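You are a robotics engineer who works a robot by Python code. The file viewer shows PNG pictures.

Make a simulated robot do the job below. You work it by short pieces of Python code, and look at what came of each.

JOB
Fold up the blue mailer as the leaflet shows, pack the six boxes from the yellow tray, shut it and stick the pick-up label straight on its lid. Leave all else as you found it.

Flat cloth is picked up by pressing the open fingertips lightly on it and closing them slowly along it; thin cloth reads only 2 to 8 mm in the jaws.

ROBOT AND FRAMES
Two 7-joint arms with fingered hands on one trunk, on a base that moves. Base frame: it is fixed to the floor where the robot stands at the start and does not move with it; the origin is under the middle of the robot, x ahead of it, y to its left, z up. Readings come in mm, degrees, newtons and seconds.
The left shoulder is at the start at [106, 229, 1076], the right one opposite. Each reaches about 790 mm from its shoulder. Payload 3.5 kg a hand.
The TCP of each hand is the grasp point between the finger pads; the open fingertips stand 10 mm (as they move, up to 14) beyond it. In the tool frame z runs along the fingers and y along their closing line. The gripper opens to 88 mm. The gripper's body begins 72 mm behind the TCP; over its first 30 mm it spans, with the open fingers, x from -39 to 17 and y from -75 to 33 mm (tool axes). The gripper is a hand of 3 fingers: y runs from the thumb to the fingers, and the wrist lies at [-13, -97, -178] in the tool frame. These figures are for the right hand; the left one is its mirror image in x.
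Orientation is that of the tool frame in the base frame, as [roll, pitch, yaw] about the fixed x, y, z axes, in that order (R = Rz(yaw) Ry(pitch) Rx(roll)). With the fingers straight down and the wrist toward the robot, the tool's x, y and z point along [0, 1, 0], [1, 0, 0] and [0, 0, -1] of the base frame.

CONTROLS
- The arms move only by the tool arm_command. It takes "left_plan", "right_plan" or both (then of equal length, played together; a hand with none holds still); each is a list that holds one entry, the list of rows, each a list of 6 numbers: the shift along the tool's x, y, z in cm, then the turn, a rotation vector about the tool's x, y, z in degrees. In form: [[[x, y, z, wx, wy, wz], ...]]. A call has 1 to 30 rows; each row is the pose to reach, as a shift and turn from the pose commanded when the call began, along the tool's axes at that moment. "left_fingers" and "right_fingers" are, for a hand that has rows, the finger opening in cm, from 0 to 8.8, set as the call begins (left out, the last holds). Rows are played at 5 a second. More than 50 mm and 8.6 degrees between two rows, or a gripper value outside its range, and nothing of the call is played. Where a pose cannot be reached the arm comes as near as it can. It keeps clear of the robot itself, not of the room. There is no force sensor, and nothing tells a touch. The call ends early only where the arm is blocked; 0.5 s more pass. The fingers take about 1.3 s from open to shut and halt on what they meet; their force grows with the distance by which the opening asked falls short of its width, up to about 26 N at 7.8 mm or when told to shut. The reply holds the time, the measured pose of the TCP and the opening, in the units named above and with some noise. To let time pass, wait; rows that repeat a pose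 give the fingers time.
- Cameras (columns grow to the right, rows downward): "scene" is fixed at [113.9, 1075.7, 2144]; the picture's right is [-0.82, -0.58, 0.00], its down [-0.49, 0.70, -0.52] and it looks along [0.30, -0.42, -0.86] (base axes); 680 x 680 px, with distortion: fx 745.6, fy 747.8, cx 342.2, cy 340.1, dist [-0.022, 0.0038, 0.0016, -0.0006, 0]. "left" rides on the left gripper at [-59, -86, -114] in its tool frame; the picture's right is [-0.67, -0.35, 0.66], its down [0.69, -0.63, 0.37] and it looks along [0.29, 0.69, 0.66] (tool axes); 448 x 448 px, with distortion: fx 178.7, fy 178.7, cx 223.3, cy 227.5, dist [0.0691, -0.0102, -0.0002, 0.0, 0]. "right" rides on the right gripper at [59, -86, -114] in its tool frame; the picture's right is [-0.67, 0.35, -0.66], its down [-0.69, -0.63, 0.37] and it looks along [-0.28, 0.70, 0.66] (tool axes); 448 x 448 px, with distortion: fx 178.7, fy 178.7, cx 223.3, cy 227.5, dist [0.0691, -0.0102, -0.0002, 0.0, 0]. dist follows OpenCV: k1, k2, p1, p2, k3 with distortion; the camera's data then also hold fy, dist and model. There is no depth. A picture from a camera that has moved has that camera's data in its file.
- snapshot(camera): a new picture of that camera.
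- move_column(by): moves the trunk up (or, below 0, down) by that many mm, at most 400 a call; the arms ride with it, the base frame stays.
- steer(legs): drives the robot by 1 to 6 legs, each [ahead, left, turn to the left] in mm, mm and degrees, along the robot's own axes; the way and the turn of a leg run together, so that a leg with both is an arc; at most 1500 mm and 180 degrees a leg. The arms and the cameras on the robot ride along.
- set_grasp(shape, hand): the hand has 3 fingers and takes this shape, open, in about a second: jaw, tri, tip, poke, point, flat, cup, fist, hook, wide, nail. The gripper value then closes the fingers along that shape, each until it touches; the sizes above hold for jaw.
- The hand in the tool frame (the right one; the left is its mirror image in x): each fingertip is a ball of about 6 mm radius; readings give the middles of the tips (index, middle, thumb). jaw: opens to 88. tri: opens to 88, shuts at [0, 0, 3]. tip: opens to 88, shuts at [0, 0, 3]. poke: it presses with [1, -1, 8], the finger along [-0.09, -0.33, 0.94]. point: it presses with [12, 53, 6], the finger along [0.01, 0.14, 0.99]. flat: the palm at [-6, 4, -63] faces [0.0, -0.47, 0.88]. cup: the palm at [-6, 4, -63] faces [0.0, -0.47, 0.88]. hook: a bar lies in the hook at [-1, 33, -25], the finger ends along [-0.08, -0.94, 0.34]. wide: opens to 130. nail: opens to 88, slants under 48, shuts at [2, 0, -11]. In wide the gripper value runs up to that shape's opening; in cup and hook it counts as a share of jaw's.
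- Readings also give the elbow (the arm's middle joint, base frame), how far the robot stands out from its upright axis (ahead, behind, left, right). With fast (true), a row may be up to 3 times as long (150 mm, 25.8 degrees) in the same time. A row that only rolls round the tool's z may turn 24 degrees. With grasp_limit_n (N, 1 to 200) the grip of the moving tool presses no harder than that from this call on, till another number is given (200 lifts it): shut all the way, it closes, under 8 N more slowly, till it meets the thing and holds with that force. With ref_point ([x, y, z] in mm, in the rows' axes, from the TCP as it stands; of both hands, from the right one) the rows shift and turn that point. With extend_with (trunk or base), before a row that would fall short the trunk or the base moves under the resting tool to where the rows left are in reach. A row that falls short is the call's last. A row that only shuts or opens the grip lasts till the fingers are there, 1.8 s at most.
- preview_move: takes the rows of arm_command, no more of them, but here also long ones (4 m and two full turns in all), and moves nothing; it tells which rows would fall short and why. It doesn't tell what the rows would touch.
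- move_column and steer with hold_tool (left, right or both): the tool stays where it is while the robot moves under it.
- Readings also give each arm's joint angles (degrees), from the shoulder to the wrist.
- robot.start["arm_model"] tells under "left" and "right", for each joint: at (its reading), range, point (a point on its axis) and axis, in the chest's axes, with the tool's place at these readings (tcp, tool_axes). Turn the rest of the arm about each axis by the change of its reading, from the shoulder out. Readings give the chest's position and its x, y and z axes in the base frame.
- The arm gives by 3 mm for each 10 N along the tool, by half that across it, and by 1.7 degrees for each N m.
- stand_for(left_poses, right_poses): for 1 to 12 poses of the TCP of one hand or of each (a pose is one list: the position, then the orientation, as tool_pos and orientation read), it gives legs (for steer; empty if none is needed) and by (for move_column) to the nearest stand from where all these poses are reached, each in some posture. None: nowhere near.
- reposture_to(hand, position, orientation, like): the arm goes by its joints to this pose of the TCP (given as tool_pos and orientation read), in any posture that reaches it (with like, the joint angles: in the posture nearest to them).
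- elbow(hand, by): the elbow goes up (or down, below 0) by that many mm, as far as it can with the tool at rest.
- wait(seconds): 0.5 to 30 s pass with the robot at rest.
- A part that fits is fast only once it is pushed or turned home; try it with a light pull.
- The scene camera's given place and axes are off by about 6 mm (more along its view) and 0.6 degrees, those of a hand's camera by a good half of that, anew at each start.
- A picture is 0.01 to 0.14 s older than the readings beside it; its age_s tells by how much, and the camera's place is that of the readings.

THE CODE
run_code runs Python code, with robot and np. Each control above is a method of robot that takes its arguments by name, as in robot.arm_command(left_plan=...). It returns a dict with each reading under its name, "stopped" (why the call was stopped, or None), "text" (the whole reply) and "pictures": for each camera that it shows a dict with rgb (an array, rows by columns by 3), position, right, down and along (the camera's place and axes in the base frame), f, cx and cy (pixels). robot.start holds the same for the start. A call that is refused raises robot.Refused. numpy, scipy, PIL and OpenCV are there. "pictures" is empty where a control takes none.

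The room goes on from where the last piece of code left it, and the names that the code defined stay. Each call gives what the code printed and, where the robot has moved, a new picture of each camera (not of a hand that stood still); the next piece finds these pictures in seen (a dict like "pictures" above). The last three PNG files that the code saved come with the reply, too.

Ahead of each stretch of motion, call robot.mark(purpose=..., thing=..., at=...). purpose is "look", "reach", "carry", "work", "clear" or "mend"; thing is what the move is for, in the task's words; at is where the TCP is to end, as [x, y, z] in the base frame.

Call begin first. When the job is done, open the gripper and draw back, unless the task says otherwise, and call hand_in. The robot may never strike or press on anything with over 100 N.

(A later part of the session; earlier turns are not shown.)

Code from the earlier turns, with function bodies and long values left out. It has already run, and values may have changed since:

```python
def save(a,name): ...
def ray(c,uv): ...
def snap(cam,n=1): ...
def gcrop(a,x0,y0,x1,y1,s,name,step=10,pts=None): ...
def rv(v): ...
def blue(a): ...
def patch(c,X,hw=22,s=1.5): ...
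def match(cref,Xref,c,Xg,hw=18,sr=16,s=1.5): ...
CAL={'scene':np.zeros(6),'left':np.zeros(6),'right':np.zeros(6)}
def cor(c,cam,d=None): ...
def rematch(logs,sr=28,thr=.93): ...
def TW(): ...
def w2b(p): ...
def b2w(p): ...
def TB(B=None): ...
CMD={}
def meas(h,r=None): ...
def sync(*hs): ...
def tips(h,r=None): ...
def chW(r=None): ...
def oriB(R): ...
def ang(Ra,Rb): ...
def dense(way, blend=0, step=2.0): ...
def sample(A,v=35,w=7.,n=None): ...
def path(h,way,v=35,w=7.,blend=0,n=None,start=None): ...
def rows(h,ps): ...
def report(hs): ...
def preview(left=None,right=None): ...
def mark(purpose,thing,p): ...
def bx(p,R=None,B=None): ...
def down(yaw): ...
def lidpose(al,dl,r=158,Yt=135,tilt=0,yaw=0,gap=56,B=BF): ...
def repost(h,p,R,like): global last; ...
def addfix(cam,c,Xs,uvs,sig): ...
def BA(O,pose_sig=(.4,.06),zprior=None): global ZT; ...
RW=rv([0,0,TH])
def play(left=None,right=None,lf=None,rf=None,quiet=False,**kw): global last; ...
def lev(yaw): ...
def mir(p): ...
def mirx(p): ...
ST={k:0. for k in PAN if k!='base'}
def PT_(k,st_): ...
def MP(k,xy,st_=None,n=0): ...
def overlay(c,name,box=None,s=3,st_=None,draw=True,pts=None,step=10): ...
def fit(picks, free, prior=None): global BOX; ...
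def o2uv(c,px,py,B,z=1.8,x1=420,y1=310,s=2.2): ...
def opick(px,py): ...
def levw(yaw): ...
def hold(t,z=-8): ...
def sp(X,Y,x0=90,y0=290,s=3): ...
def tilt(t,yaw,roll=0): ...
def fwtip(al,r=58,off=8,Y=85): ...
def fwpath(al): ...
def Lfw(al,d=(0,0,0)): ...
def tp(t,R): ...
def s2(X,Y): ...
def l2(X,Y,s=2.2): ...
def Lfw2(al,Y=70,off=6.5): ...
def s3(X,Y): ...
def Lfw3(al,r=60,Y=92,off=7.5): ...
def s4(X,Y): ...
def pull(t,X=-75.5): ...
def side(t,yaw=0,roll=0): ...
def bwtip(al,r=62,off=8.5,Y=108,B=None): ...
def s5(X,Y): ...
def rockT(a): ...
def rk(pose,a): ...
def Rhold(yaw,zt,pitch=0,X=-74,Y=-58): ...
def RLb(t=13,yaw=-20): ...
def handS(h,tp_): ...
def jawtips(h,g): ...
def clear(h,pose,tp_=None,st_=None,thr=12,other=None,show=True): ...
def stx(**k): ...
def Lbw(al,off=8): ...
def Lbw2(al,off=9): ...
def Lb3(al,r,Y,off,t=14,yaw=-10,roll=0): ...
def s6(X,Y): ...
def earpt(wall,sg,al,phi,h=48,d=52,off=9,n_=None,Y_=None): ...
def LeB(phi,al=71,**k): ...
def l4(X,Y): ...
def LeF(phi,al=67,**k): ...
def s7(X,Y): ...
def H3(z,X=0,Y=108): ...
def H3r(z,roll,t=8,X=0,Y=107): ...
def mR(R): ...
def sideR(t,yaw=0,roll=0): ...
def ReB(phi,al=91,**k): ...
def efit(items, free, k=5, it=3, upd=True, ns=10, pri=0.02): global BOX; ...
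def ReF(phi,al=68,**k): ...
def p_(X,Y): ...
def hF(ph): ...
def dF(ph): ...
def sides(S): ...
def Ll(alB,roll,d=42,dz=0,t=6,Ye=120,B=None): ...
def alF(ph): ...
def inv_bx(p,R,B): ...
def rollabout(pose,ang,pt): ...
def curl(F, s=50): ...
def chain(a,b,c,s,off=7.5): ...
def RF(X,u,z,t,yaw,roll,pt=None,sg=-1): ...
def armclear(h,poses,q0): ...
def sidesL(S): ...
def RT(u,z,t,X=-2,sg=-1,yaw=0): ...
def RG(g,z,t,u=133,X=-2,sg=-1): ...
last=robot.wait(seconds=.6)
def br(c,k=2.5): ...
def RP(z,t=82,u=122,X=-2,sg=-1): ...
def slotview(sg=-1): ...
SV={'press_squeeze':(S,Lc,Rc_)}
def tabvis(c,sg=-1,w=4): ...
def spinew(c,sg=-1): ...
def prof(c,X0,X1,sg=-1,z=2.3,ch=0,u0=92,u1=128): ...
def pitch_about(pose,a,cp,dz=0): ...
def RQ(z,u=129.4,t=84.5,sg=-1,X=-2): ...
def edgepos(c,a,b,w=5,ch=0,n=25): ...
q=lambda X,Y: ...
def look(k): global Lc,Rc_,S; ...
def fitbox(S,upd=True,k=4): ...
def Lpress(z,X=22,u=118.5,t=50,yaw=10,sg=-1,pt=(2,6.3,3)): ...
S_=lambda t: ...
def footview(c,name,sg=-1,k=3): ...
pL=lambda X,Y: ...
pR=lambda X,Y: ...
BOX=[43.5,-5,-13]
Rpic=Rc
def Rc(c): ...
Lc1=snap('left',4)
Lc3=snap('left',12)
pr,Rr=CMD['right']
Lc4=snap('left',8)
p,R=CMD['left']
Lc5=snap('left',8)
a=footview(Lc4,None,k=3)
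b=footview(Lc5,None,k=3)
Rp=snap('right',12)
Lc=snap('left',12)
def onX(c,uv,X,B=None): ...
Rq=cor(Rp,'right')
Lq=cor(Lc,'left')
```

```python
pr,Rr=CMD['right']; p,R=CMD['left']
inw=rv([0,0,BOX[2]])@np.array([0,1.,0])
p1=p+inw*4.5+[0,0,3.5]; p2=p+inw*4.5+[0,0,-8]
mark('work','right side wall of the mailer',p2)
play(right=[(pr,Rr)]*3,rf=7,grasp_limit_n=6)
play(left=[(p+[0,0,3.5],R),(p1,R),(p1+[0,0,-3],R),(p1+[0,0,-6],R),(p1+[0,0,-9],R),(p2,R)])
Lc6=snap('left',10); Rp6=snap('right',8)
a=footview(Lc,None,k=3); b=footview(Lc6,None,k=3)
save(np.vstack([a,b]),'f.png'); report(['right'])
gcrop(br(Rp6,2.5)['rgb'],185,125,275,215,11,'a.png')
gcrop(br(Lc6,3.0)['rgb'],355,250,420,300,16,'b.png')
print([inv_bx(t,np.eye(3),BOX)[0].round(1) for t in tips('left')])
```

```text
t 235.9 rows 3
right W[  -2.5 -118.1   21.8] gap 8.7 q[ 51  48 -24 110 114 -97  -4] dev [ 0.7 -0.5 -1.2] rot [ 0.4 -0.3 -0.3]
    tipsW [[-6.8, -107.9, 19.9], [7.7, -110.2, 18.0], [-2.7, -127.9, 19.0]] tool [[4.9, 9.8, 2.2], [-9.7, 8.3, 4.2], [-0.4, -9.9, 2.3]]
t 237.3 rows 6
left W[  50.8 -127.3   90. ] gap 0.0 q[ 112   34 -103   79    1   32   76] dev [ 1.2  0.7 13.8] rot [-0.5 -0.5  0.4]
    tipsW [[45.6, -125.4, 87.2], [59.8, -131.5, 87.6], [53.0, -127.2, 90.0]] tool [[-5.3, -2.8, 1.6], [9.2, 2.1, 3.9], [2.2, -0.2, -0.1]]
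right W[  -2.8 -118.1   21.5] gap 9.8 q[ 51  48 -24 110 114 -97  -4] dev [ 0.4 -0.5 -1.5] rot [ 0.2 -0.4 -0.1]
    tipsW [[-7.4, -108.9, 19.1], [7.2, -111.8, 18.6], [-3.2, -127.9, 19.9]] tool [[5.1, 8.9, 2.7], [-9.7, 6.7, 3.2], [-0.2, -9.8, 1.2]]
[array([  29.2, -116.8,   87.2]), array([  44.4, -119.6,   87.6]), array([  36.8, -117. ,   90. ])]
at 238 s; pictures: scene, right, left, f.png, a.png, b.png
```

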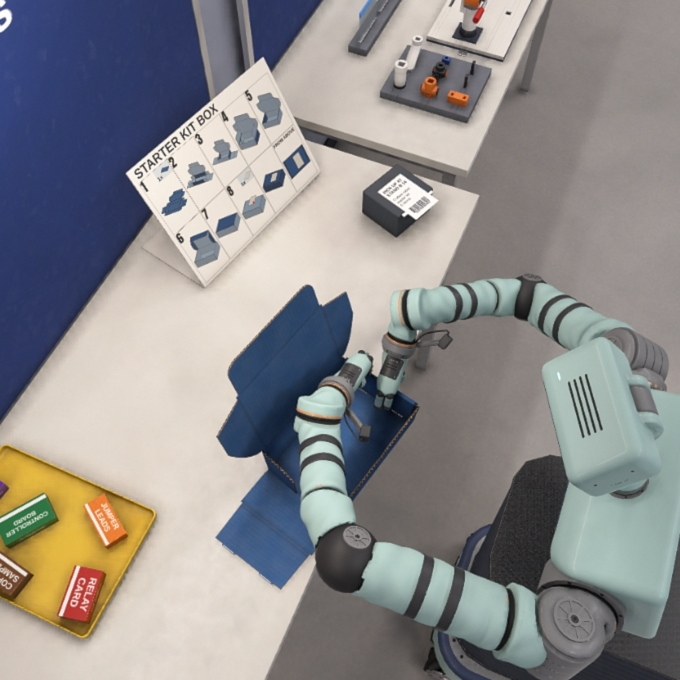

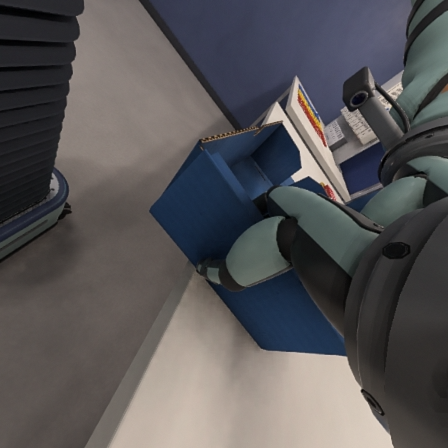

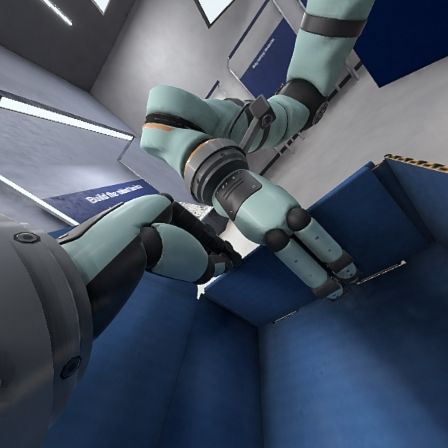

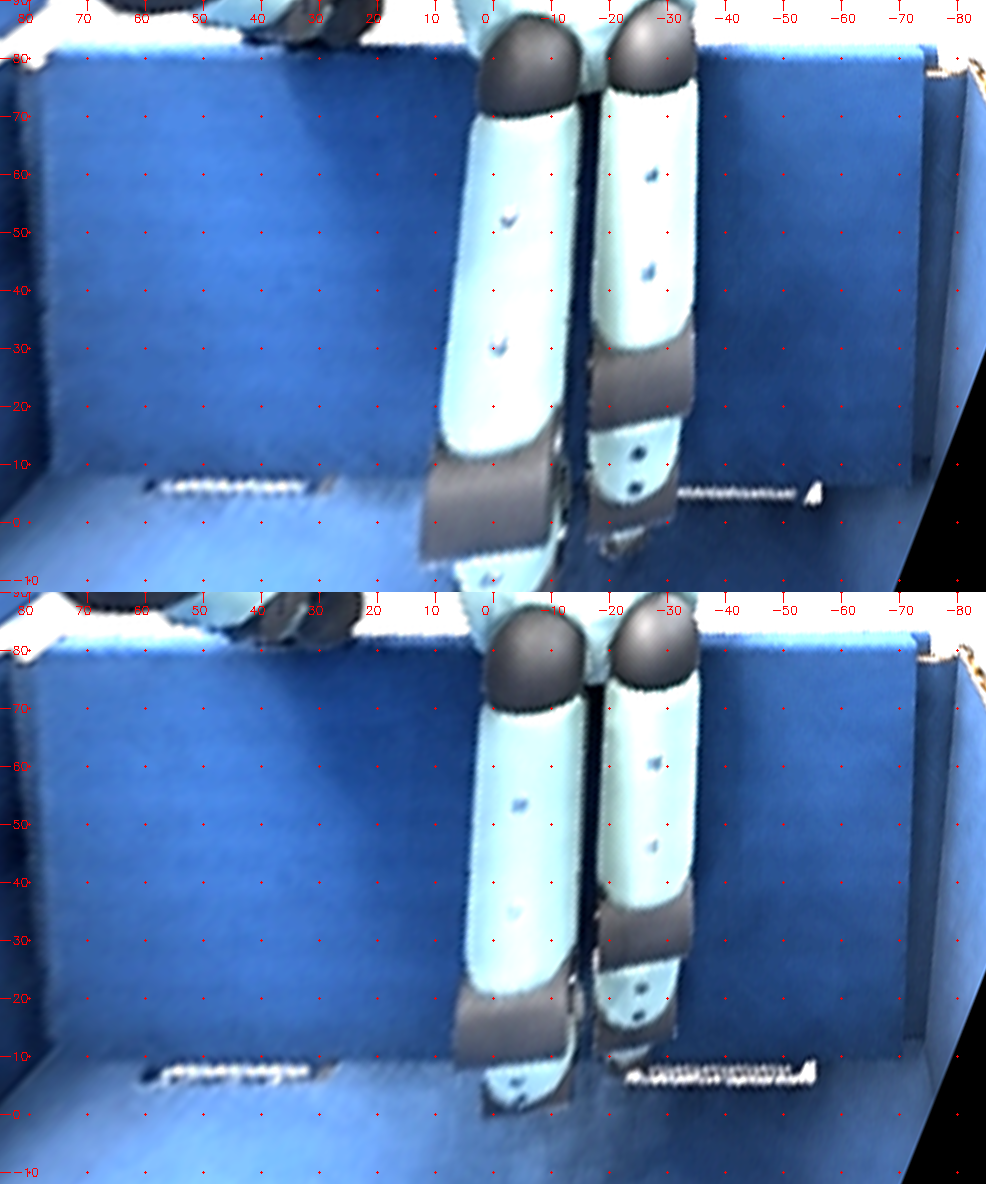

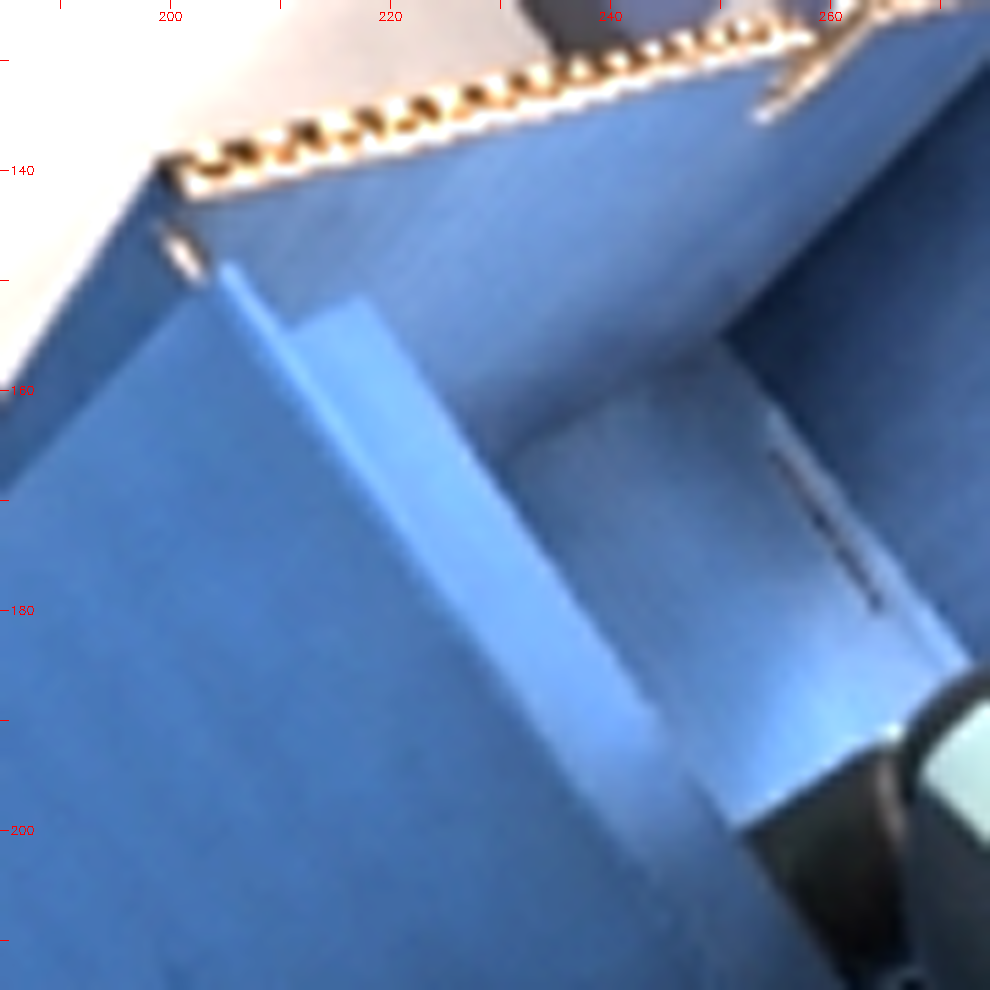

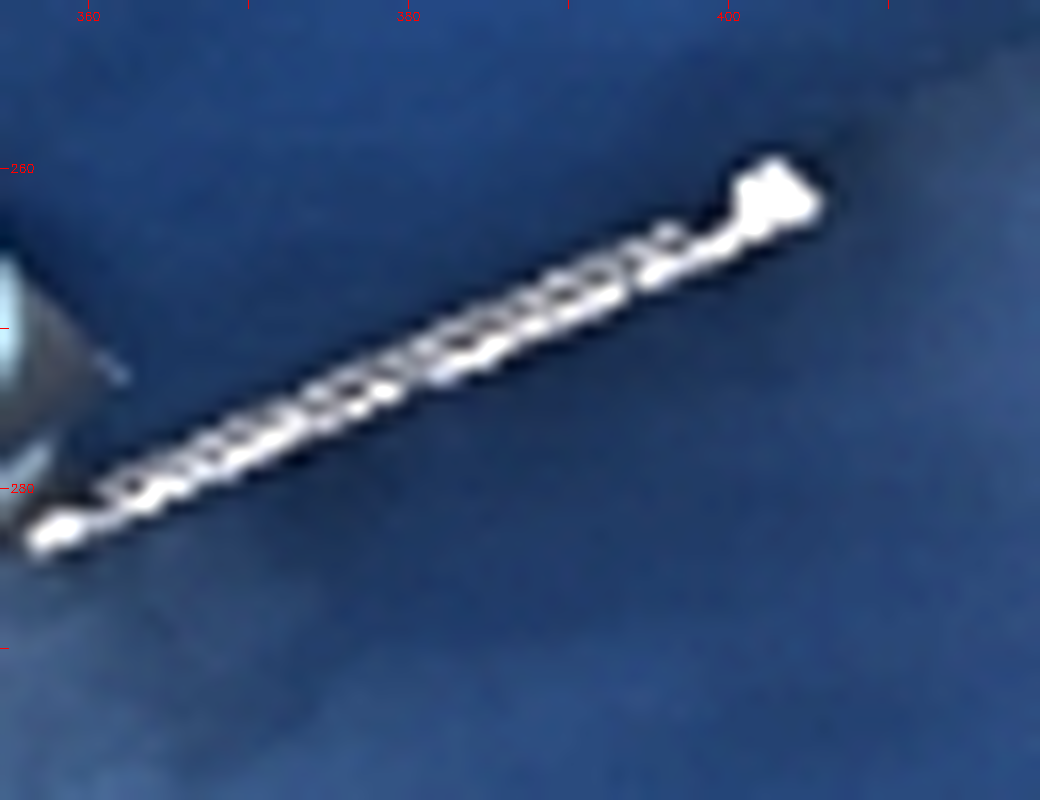

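```python
print(last['text']); print(list(last.keys()))
A=[gcrop(br(c,2.5)['rgb'],195,135,235,175,12,'t.png') for c in (Rpic,Rp,Rp6)]
B_=[gcrop(br(c,3)['rgb'],355,150,395,190,12,'t.png') for c in (Lc1,Lc5,Lc6)]
save(np.vstack([np.hstack(A),np.hstack(B_)]),'a.png')
C_=[gcrop(br(c,5)['rgb'],390,245,445,285,13,'t.png') for c in (Lc1,Lc3,Lc5,Lc6)]
save(np.vstack([np.hstack(C_[:2]),np.hstack(C_[2:])]),'b.png')
S=snap('scene',16)
gcrop(S['rgb'],210,520,300,595,12,'t.png')
```

```text
time: 237.3
left_tool_pos: [466.2, 483.5, 889.6]
left_orientation: [151.5, -0.5, 8.9]
left_finger_gap: 0.0
left_shape: jaw
left_fingertips: [[-5.3, -2.8, 1.6], [9.2, 2.1, 3.9], [2.2, -0.2, -0.1]]
left_joint angles: [112.5, 33.7, -102.9, 78.9, 1.4, 31.7, 76.4]
left_elbow: [261.4, 839.5, 1109.2]
right_tool_pos: [411.8, 481.7, 821.1]
right_orientation: [177.8, 0.4, -171.5]
right_finger_gap: 9.8
right_shape: wide
right_fingertips: [[5.1, 8.9, 2.7], [-9.7, 6.7, 3.2], [-0.2, -9.8, 1.2]]
right_joint angles: [50.8, 47.6, -24.2, 110.1, 114.3, -97.4, -3.8]
right_elbow: [291.3, 154.6, 895.0]
left joints allow a turn about the tool's z of: [60.0, -160.0]
trunk travel left (down, up): [-138.0, 317.0]
robot x, y, heading: [-84.2, 499.9, 12.1]
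stands out: [605.0, 236.0, 330.0, 495.0]
chest position: [-36.5, 514.0, 1054.2]
chest axes: [[0.9426, 0.2057, -0.2631], [-0.2131, 0.977, 0.0002], [0.2571, 0.0559, 0.9648]]
['stopped', 'text', 'time', 'left_tool_pos', 'left_orientation', 'left_finger_gap', 'left_shape', 'left_fingertips', 'left_joint angles', 'left_elbow', 'right_tool_pos', 'right_orientation', 'right_finger_gap', 'right_shape', 'right_fingertips', 'right_joint angles', 'right_elbow', "left joints allow a turn about the tool's z of", 'trunk travel left (down, up)', 'robot x, y, heading', 'stands out', 'chest position', 'chest axes', 'pictures']
at 238 s; pictures: a.png, b.png, t.png
```

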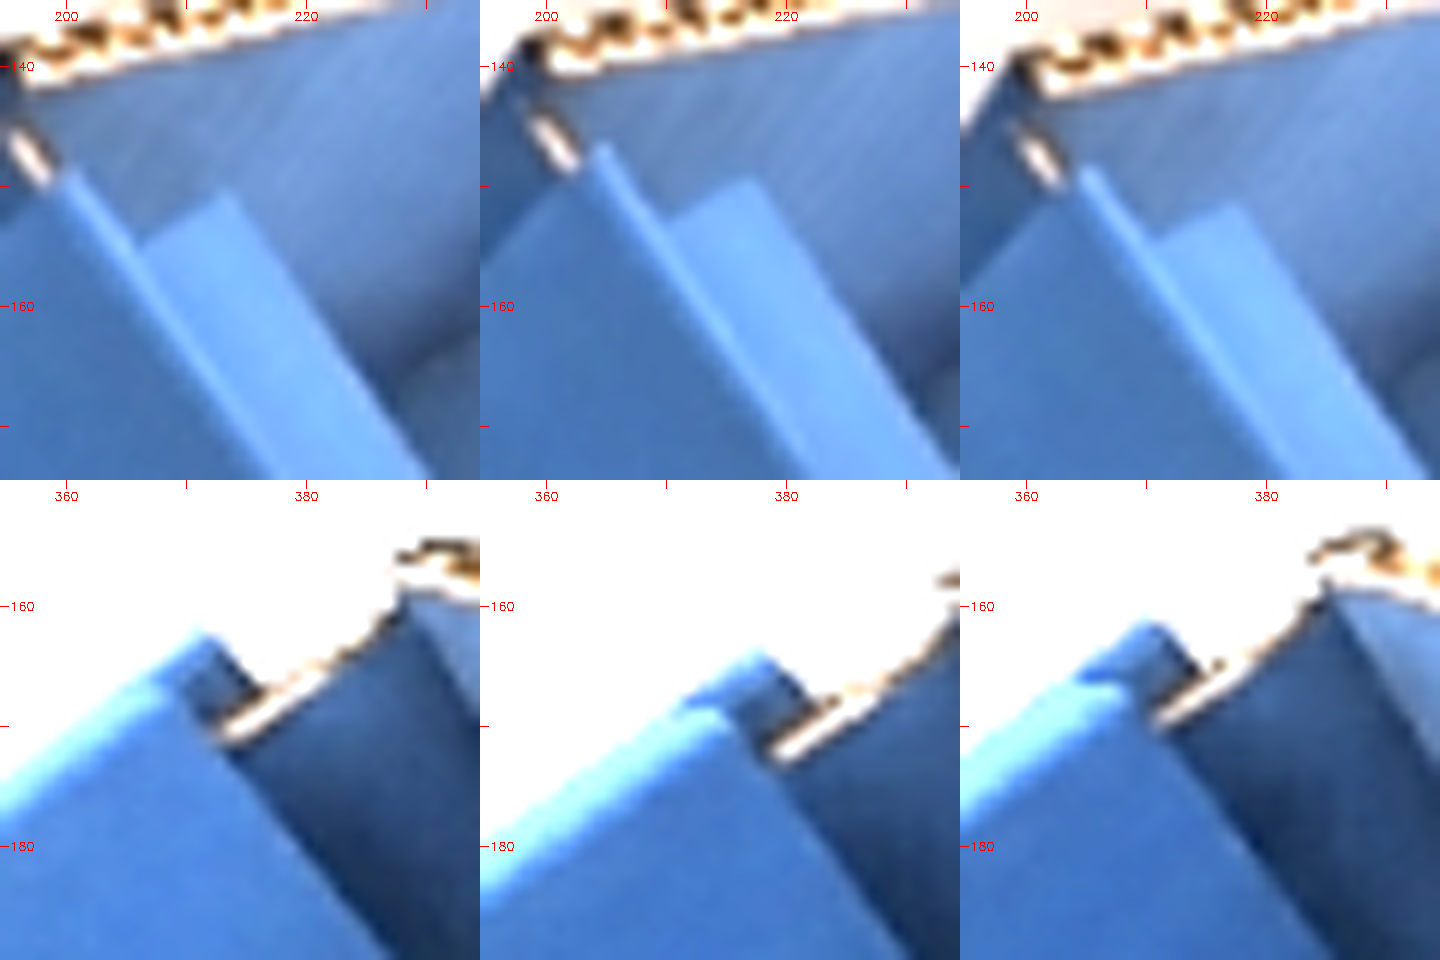

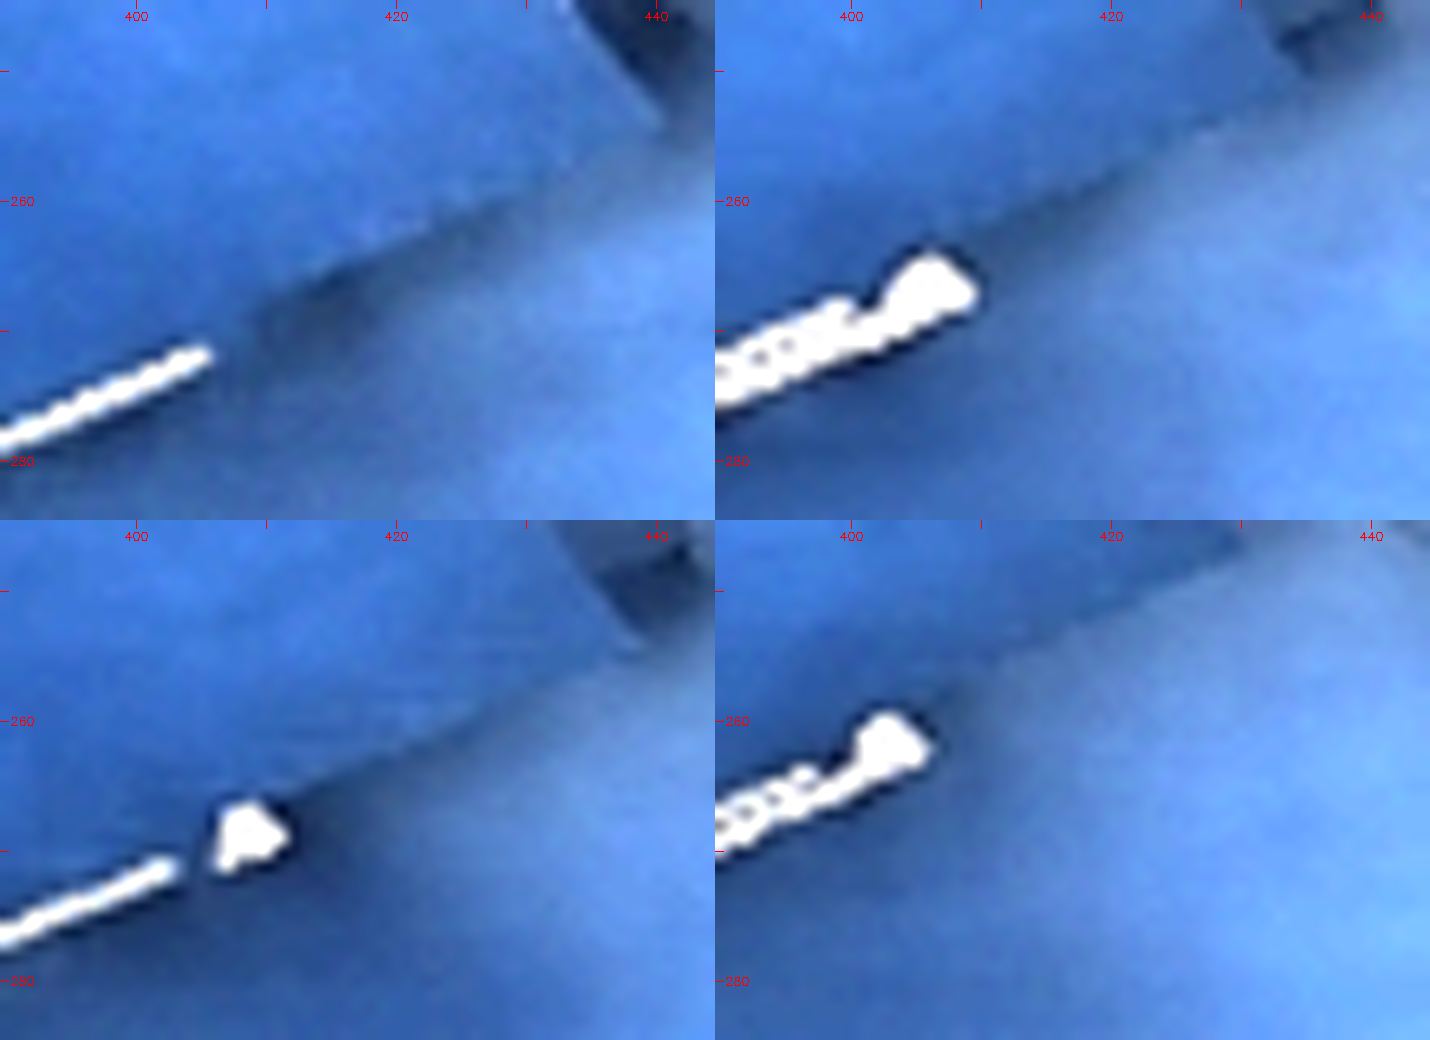

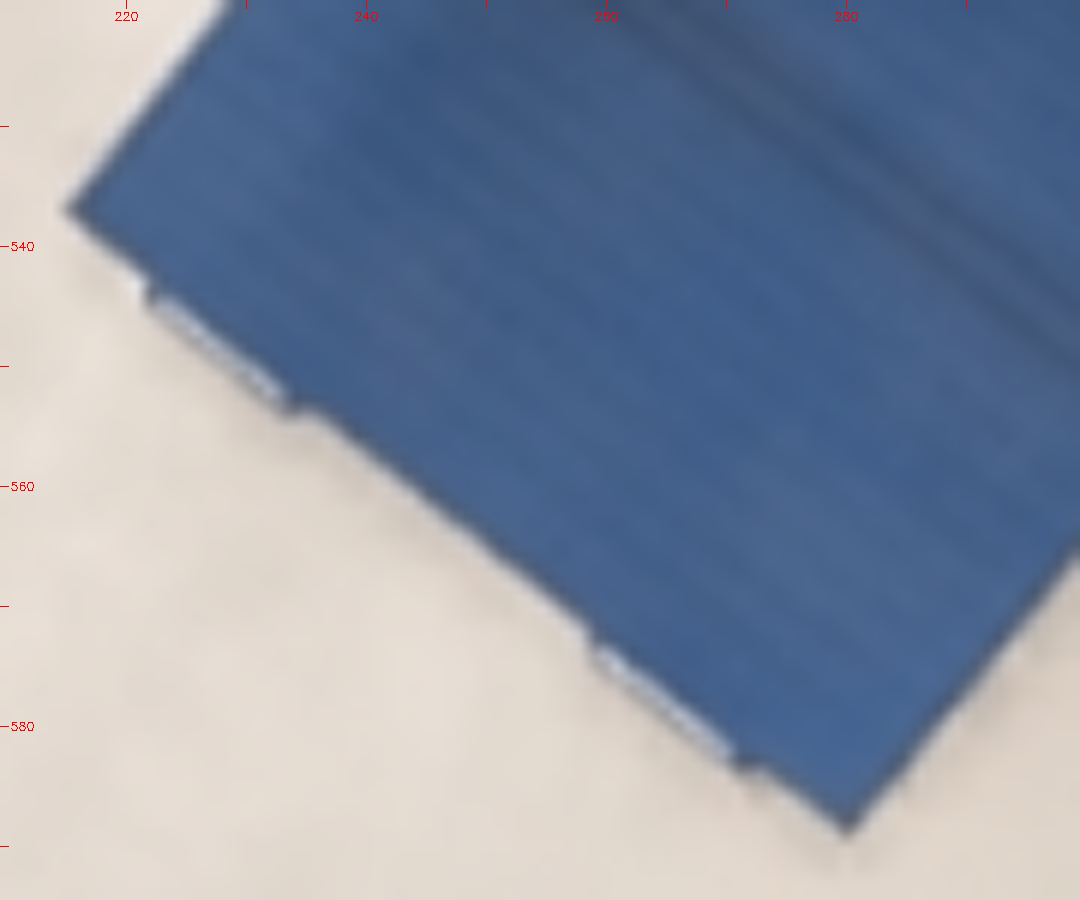

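```python
ST.update(back=83,front=83,sR=77,iR=103,oR=90)
Sq=cor(S,'scene'); Rq=cor(Rp6,'right'); Lq=cor(Lc6,'left')
overlay(br(Sq,1.5),'s.png',(200,270,440,600),3.6)
overlay(br(Rq,2),'r.png',(130,100,350,360),4.4)
overlay(br(Lq,2.5),'l.png',(150,130,448,448),3.5)
```

```text
at 238 s; pictures: s.png, r.png, l.png
```

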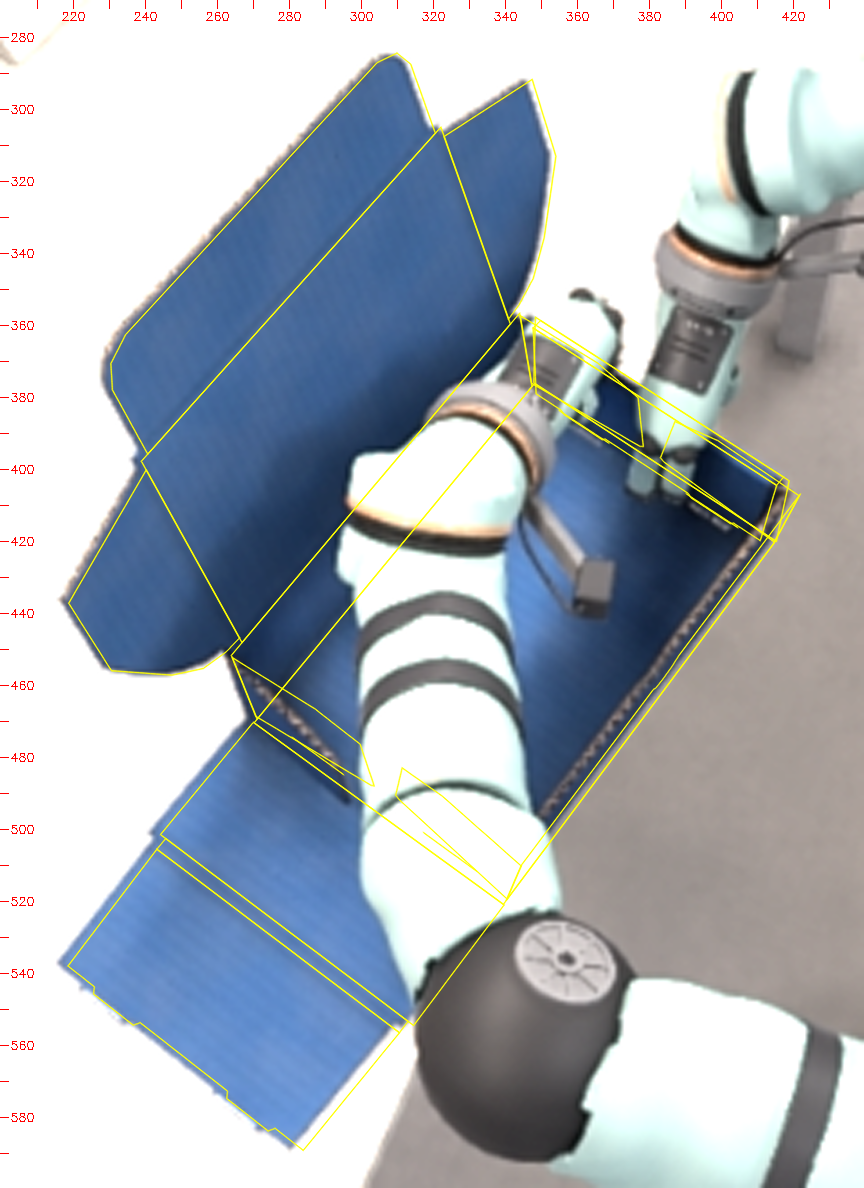

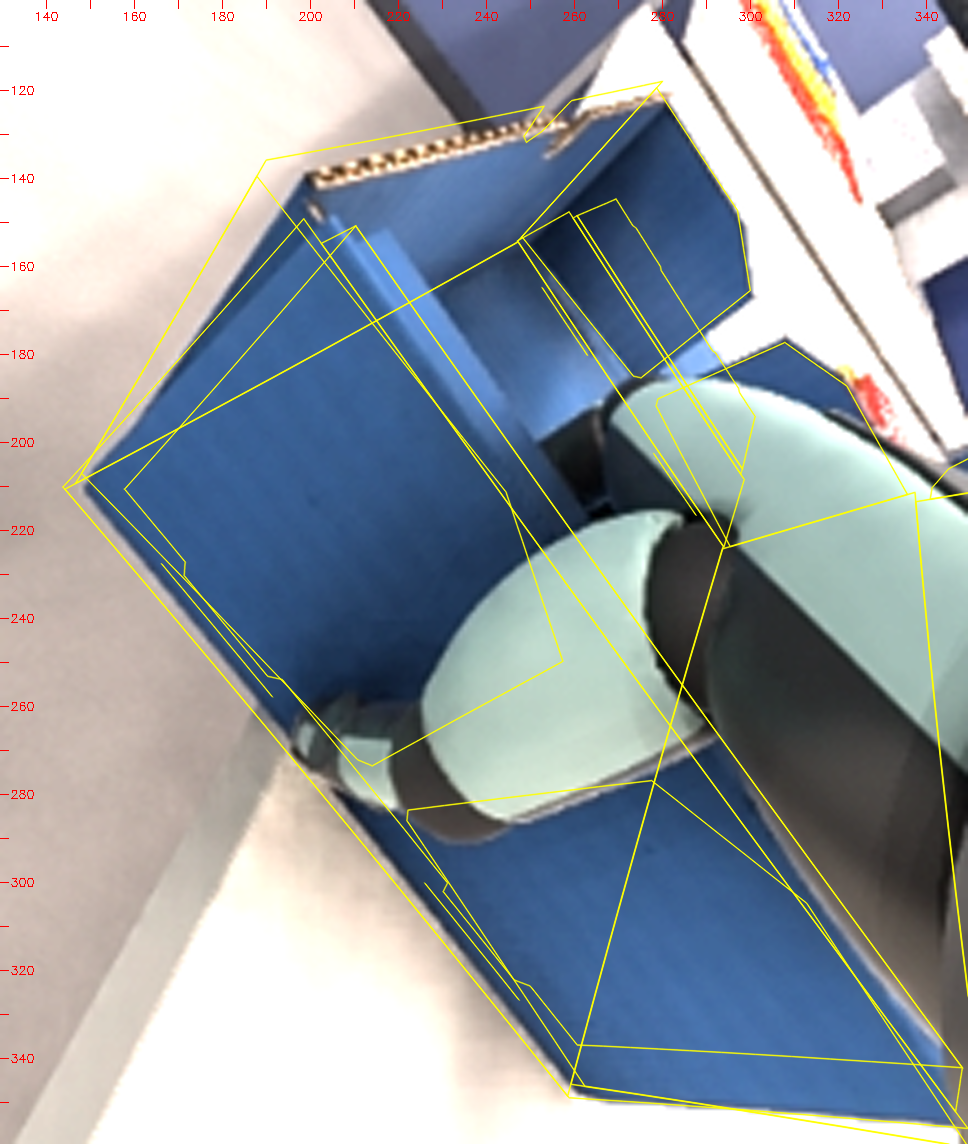

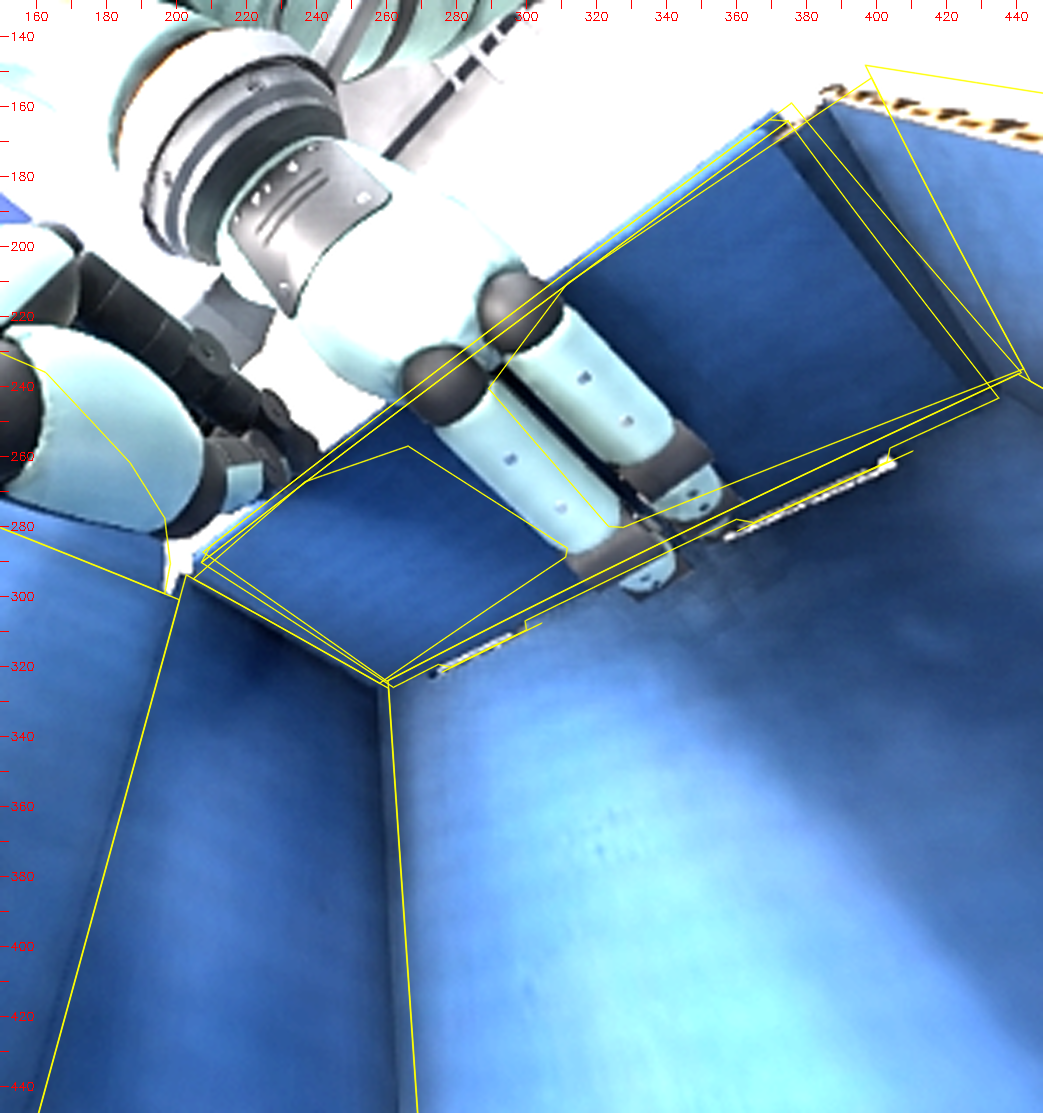

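```python
ST.update(x=46,front=85)
items=sidesL(Sq)[:2]+[(Sq,'iL',(-78.5,215),(-76,275),0),(Sq,'iL',(25,280),(-25,280),1),(Sq,'tuck',(385,-85),(385,85),0),(Sq,'dR',(286,-180),(230,-180),0),(Sq,'dL',(286,180),(309,118),0),(Sq,'dR',(286,-180),(309,-118),0),
 (Rq,'oR',(-80,-125),(-20,-125),-1.5),(Rq,'oR',(10,-125),(78,-125),-1.5),(Rq,'oR',(82,-128),(82,-180),-1.5),(Rq,'eFR',(-90,-122),(-152,-122),-1.5),(Rq,'eFL',(-154,126),(-150.5,172),0),(Rq,'eFL',(-150.5,176),(-138,198),0)]
efit(items,['x','y','th','front','back','lid','eFL'],k=5)
overlay(br(Sq,1.5),'s.png',(200,270,440,600),3.6)
overlay(br(Rq,2),'r.png',(130,100,350,360),4.4)
overlay(br(Lq,2.5),'l.png',(150,130,448,448),3.5)
```

```text
{'x': np.float64(48.1), 'y': np.float64(-1.8), 'th': np.float64(-13.1), 'front': np.float64(83.7), 'back': np.float64(85.1), 'lid': np.float64(-10.7), 'eFL': np.float64(101.1)} res [ 0.3 -0.  -0.7  1.   0.  -0.2 -0.5 -0.3  0.3  0.3  0.   0.3 -0.3  0.1]
at 238 s; pictures: s.png, r.png, l.png
```

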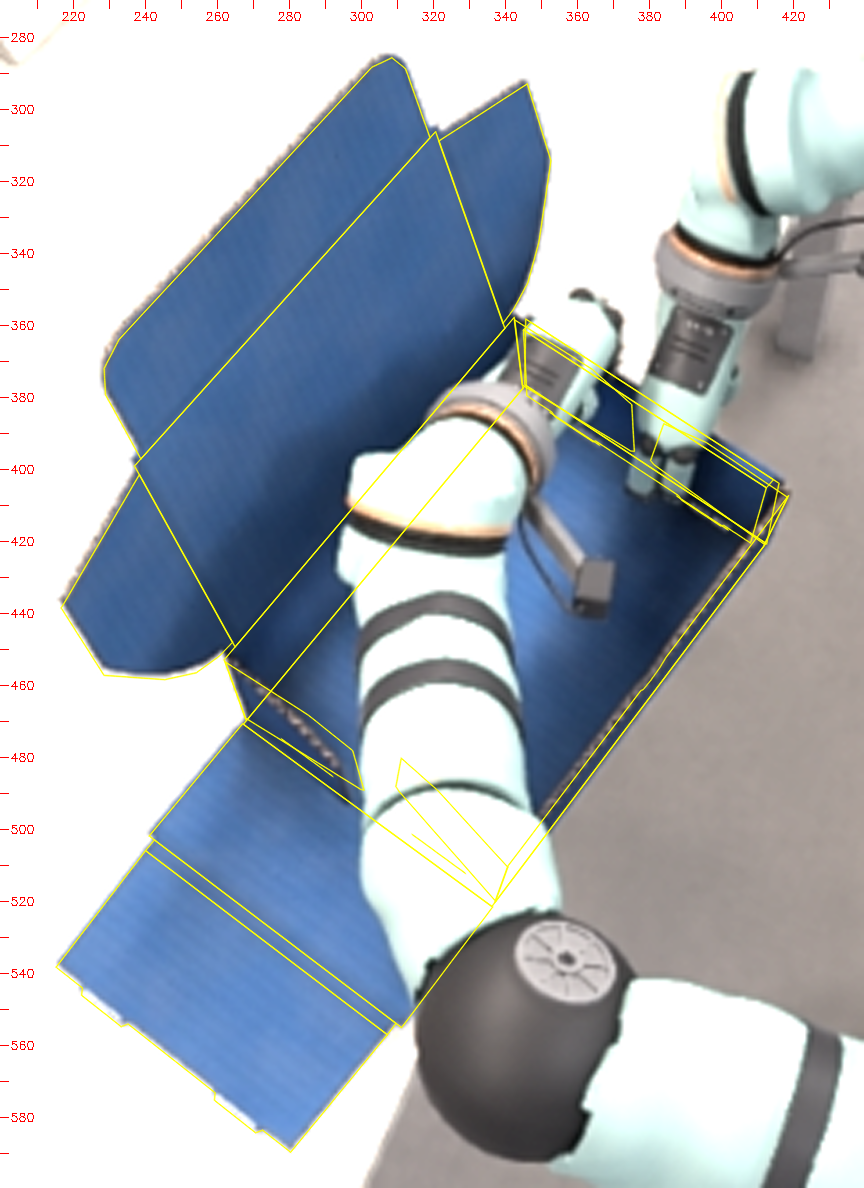

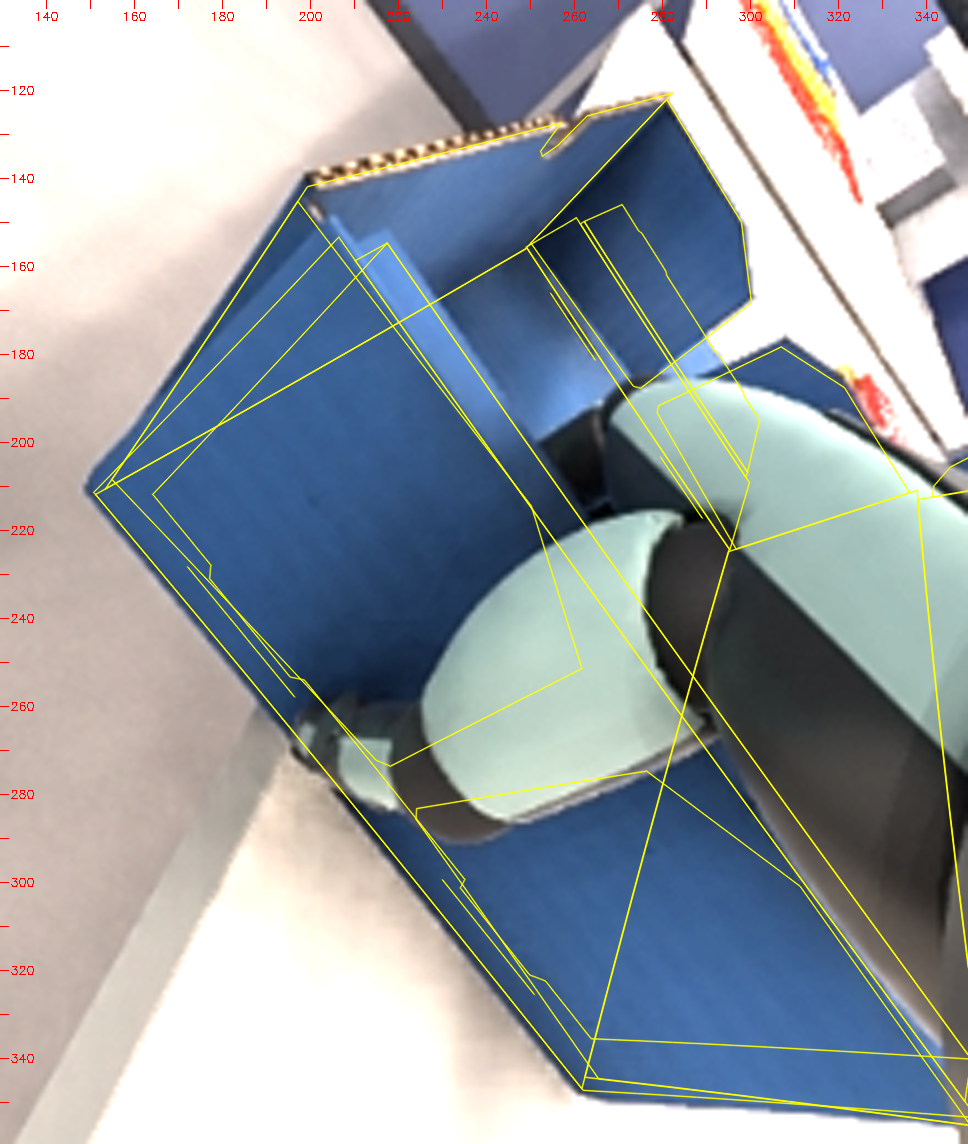

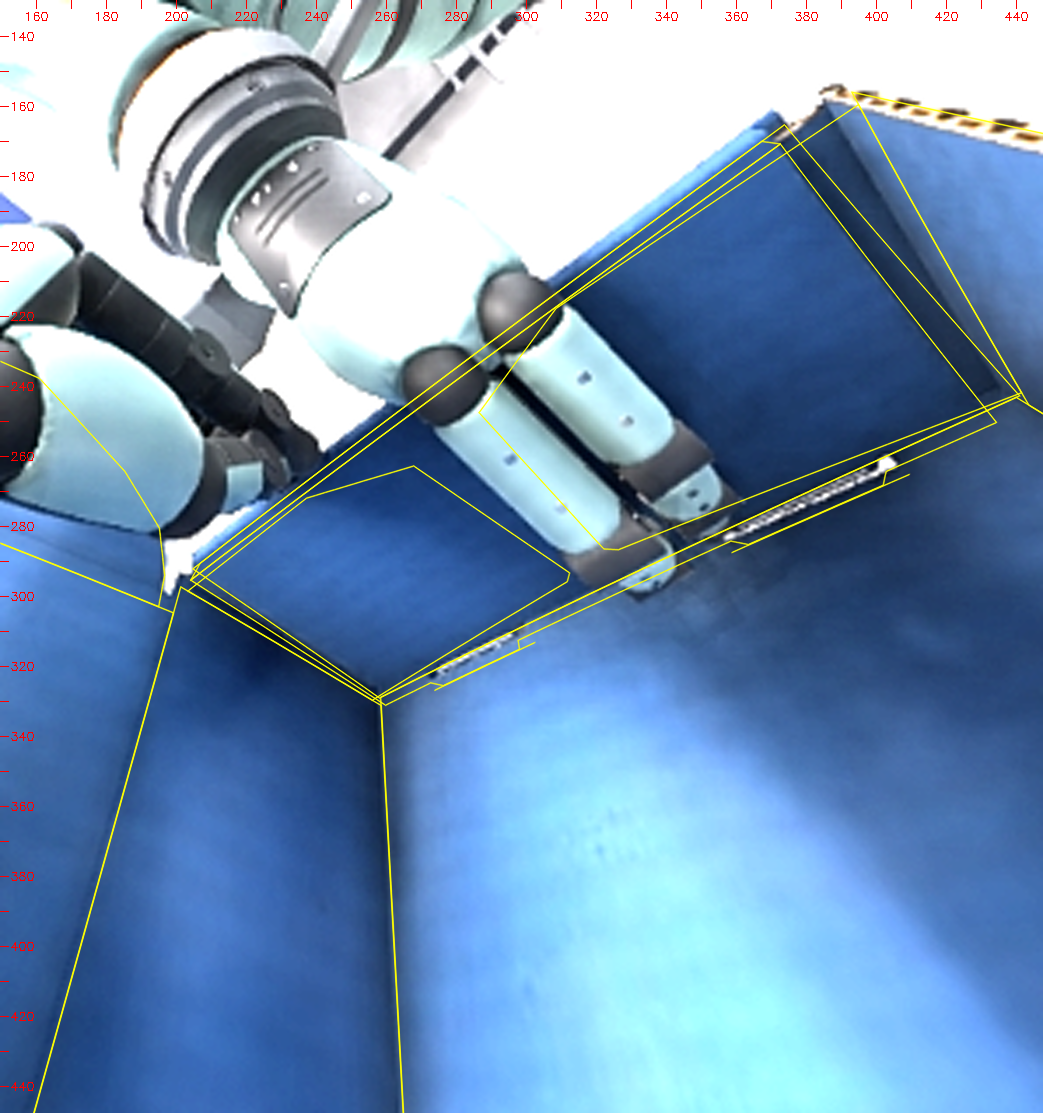

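```python
pr,Rr=CMD['right']
mark('work','right side wall of the mailer',pr)
play(right=[(pr,Rr)]*5,rf=0,grasp_limit_n=200)
report(['left'])
Lc7=snap('left',10); Rp7=snap('right',8)
A=[gcrop(br(c,2.5)['rgb'],195,135,235,175,12,'t.png') for c in (Rp6,Rp7)]
B_=[gcrop(br(c,3)['rgb'],355,150,395,190,12,'t.png') for c in (Lc6,Lc7)]
save(np.vstack([np.hstack(A),np.hstack(B_)]),'a.png')
gcrop(br(Lc7,3.0)['rgb'],350,250,415,300,16,'t.png')
```

```text
t 238.9 rows 5
right W[  -0.3 -118.2   21.6] gap 5.3 q[ 51  48 -24 110 114 -97  -4] dev [ 2.9 -0.7 -1.4] rot [ 0.3 -0.4 -0.3]
    tipsW [[-6.3, -109.6, 18.6], [6.6, -111.9, 19.0], [-1.2, -126.3, 19.2]] tool [[6.5, 8.1, 3.2], [-6.5, 6.6, 2.9], [0.4, -8.2, 2.0]]
left W[  50.8 -127.3   89.8] gap 0.0 q[ 112   34 -103   79    1   32   76] dev [ 1.2  0.7 13.6] rot [-0.5 -0.6  0.5]
    tipsW [[45.6, -125.4, 87.0], [59.9, -131.5, 87.4], [53.0, -127.2, 89.8]] tool [[-5.3, -2.8, 1.6], [9.2, 2.1, 3.9], [2.2, -0.2, -0.1]]
at 239 s; pictures: scene, right, a.png, t.png
```

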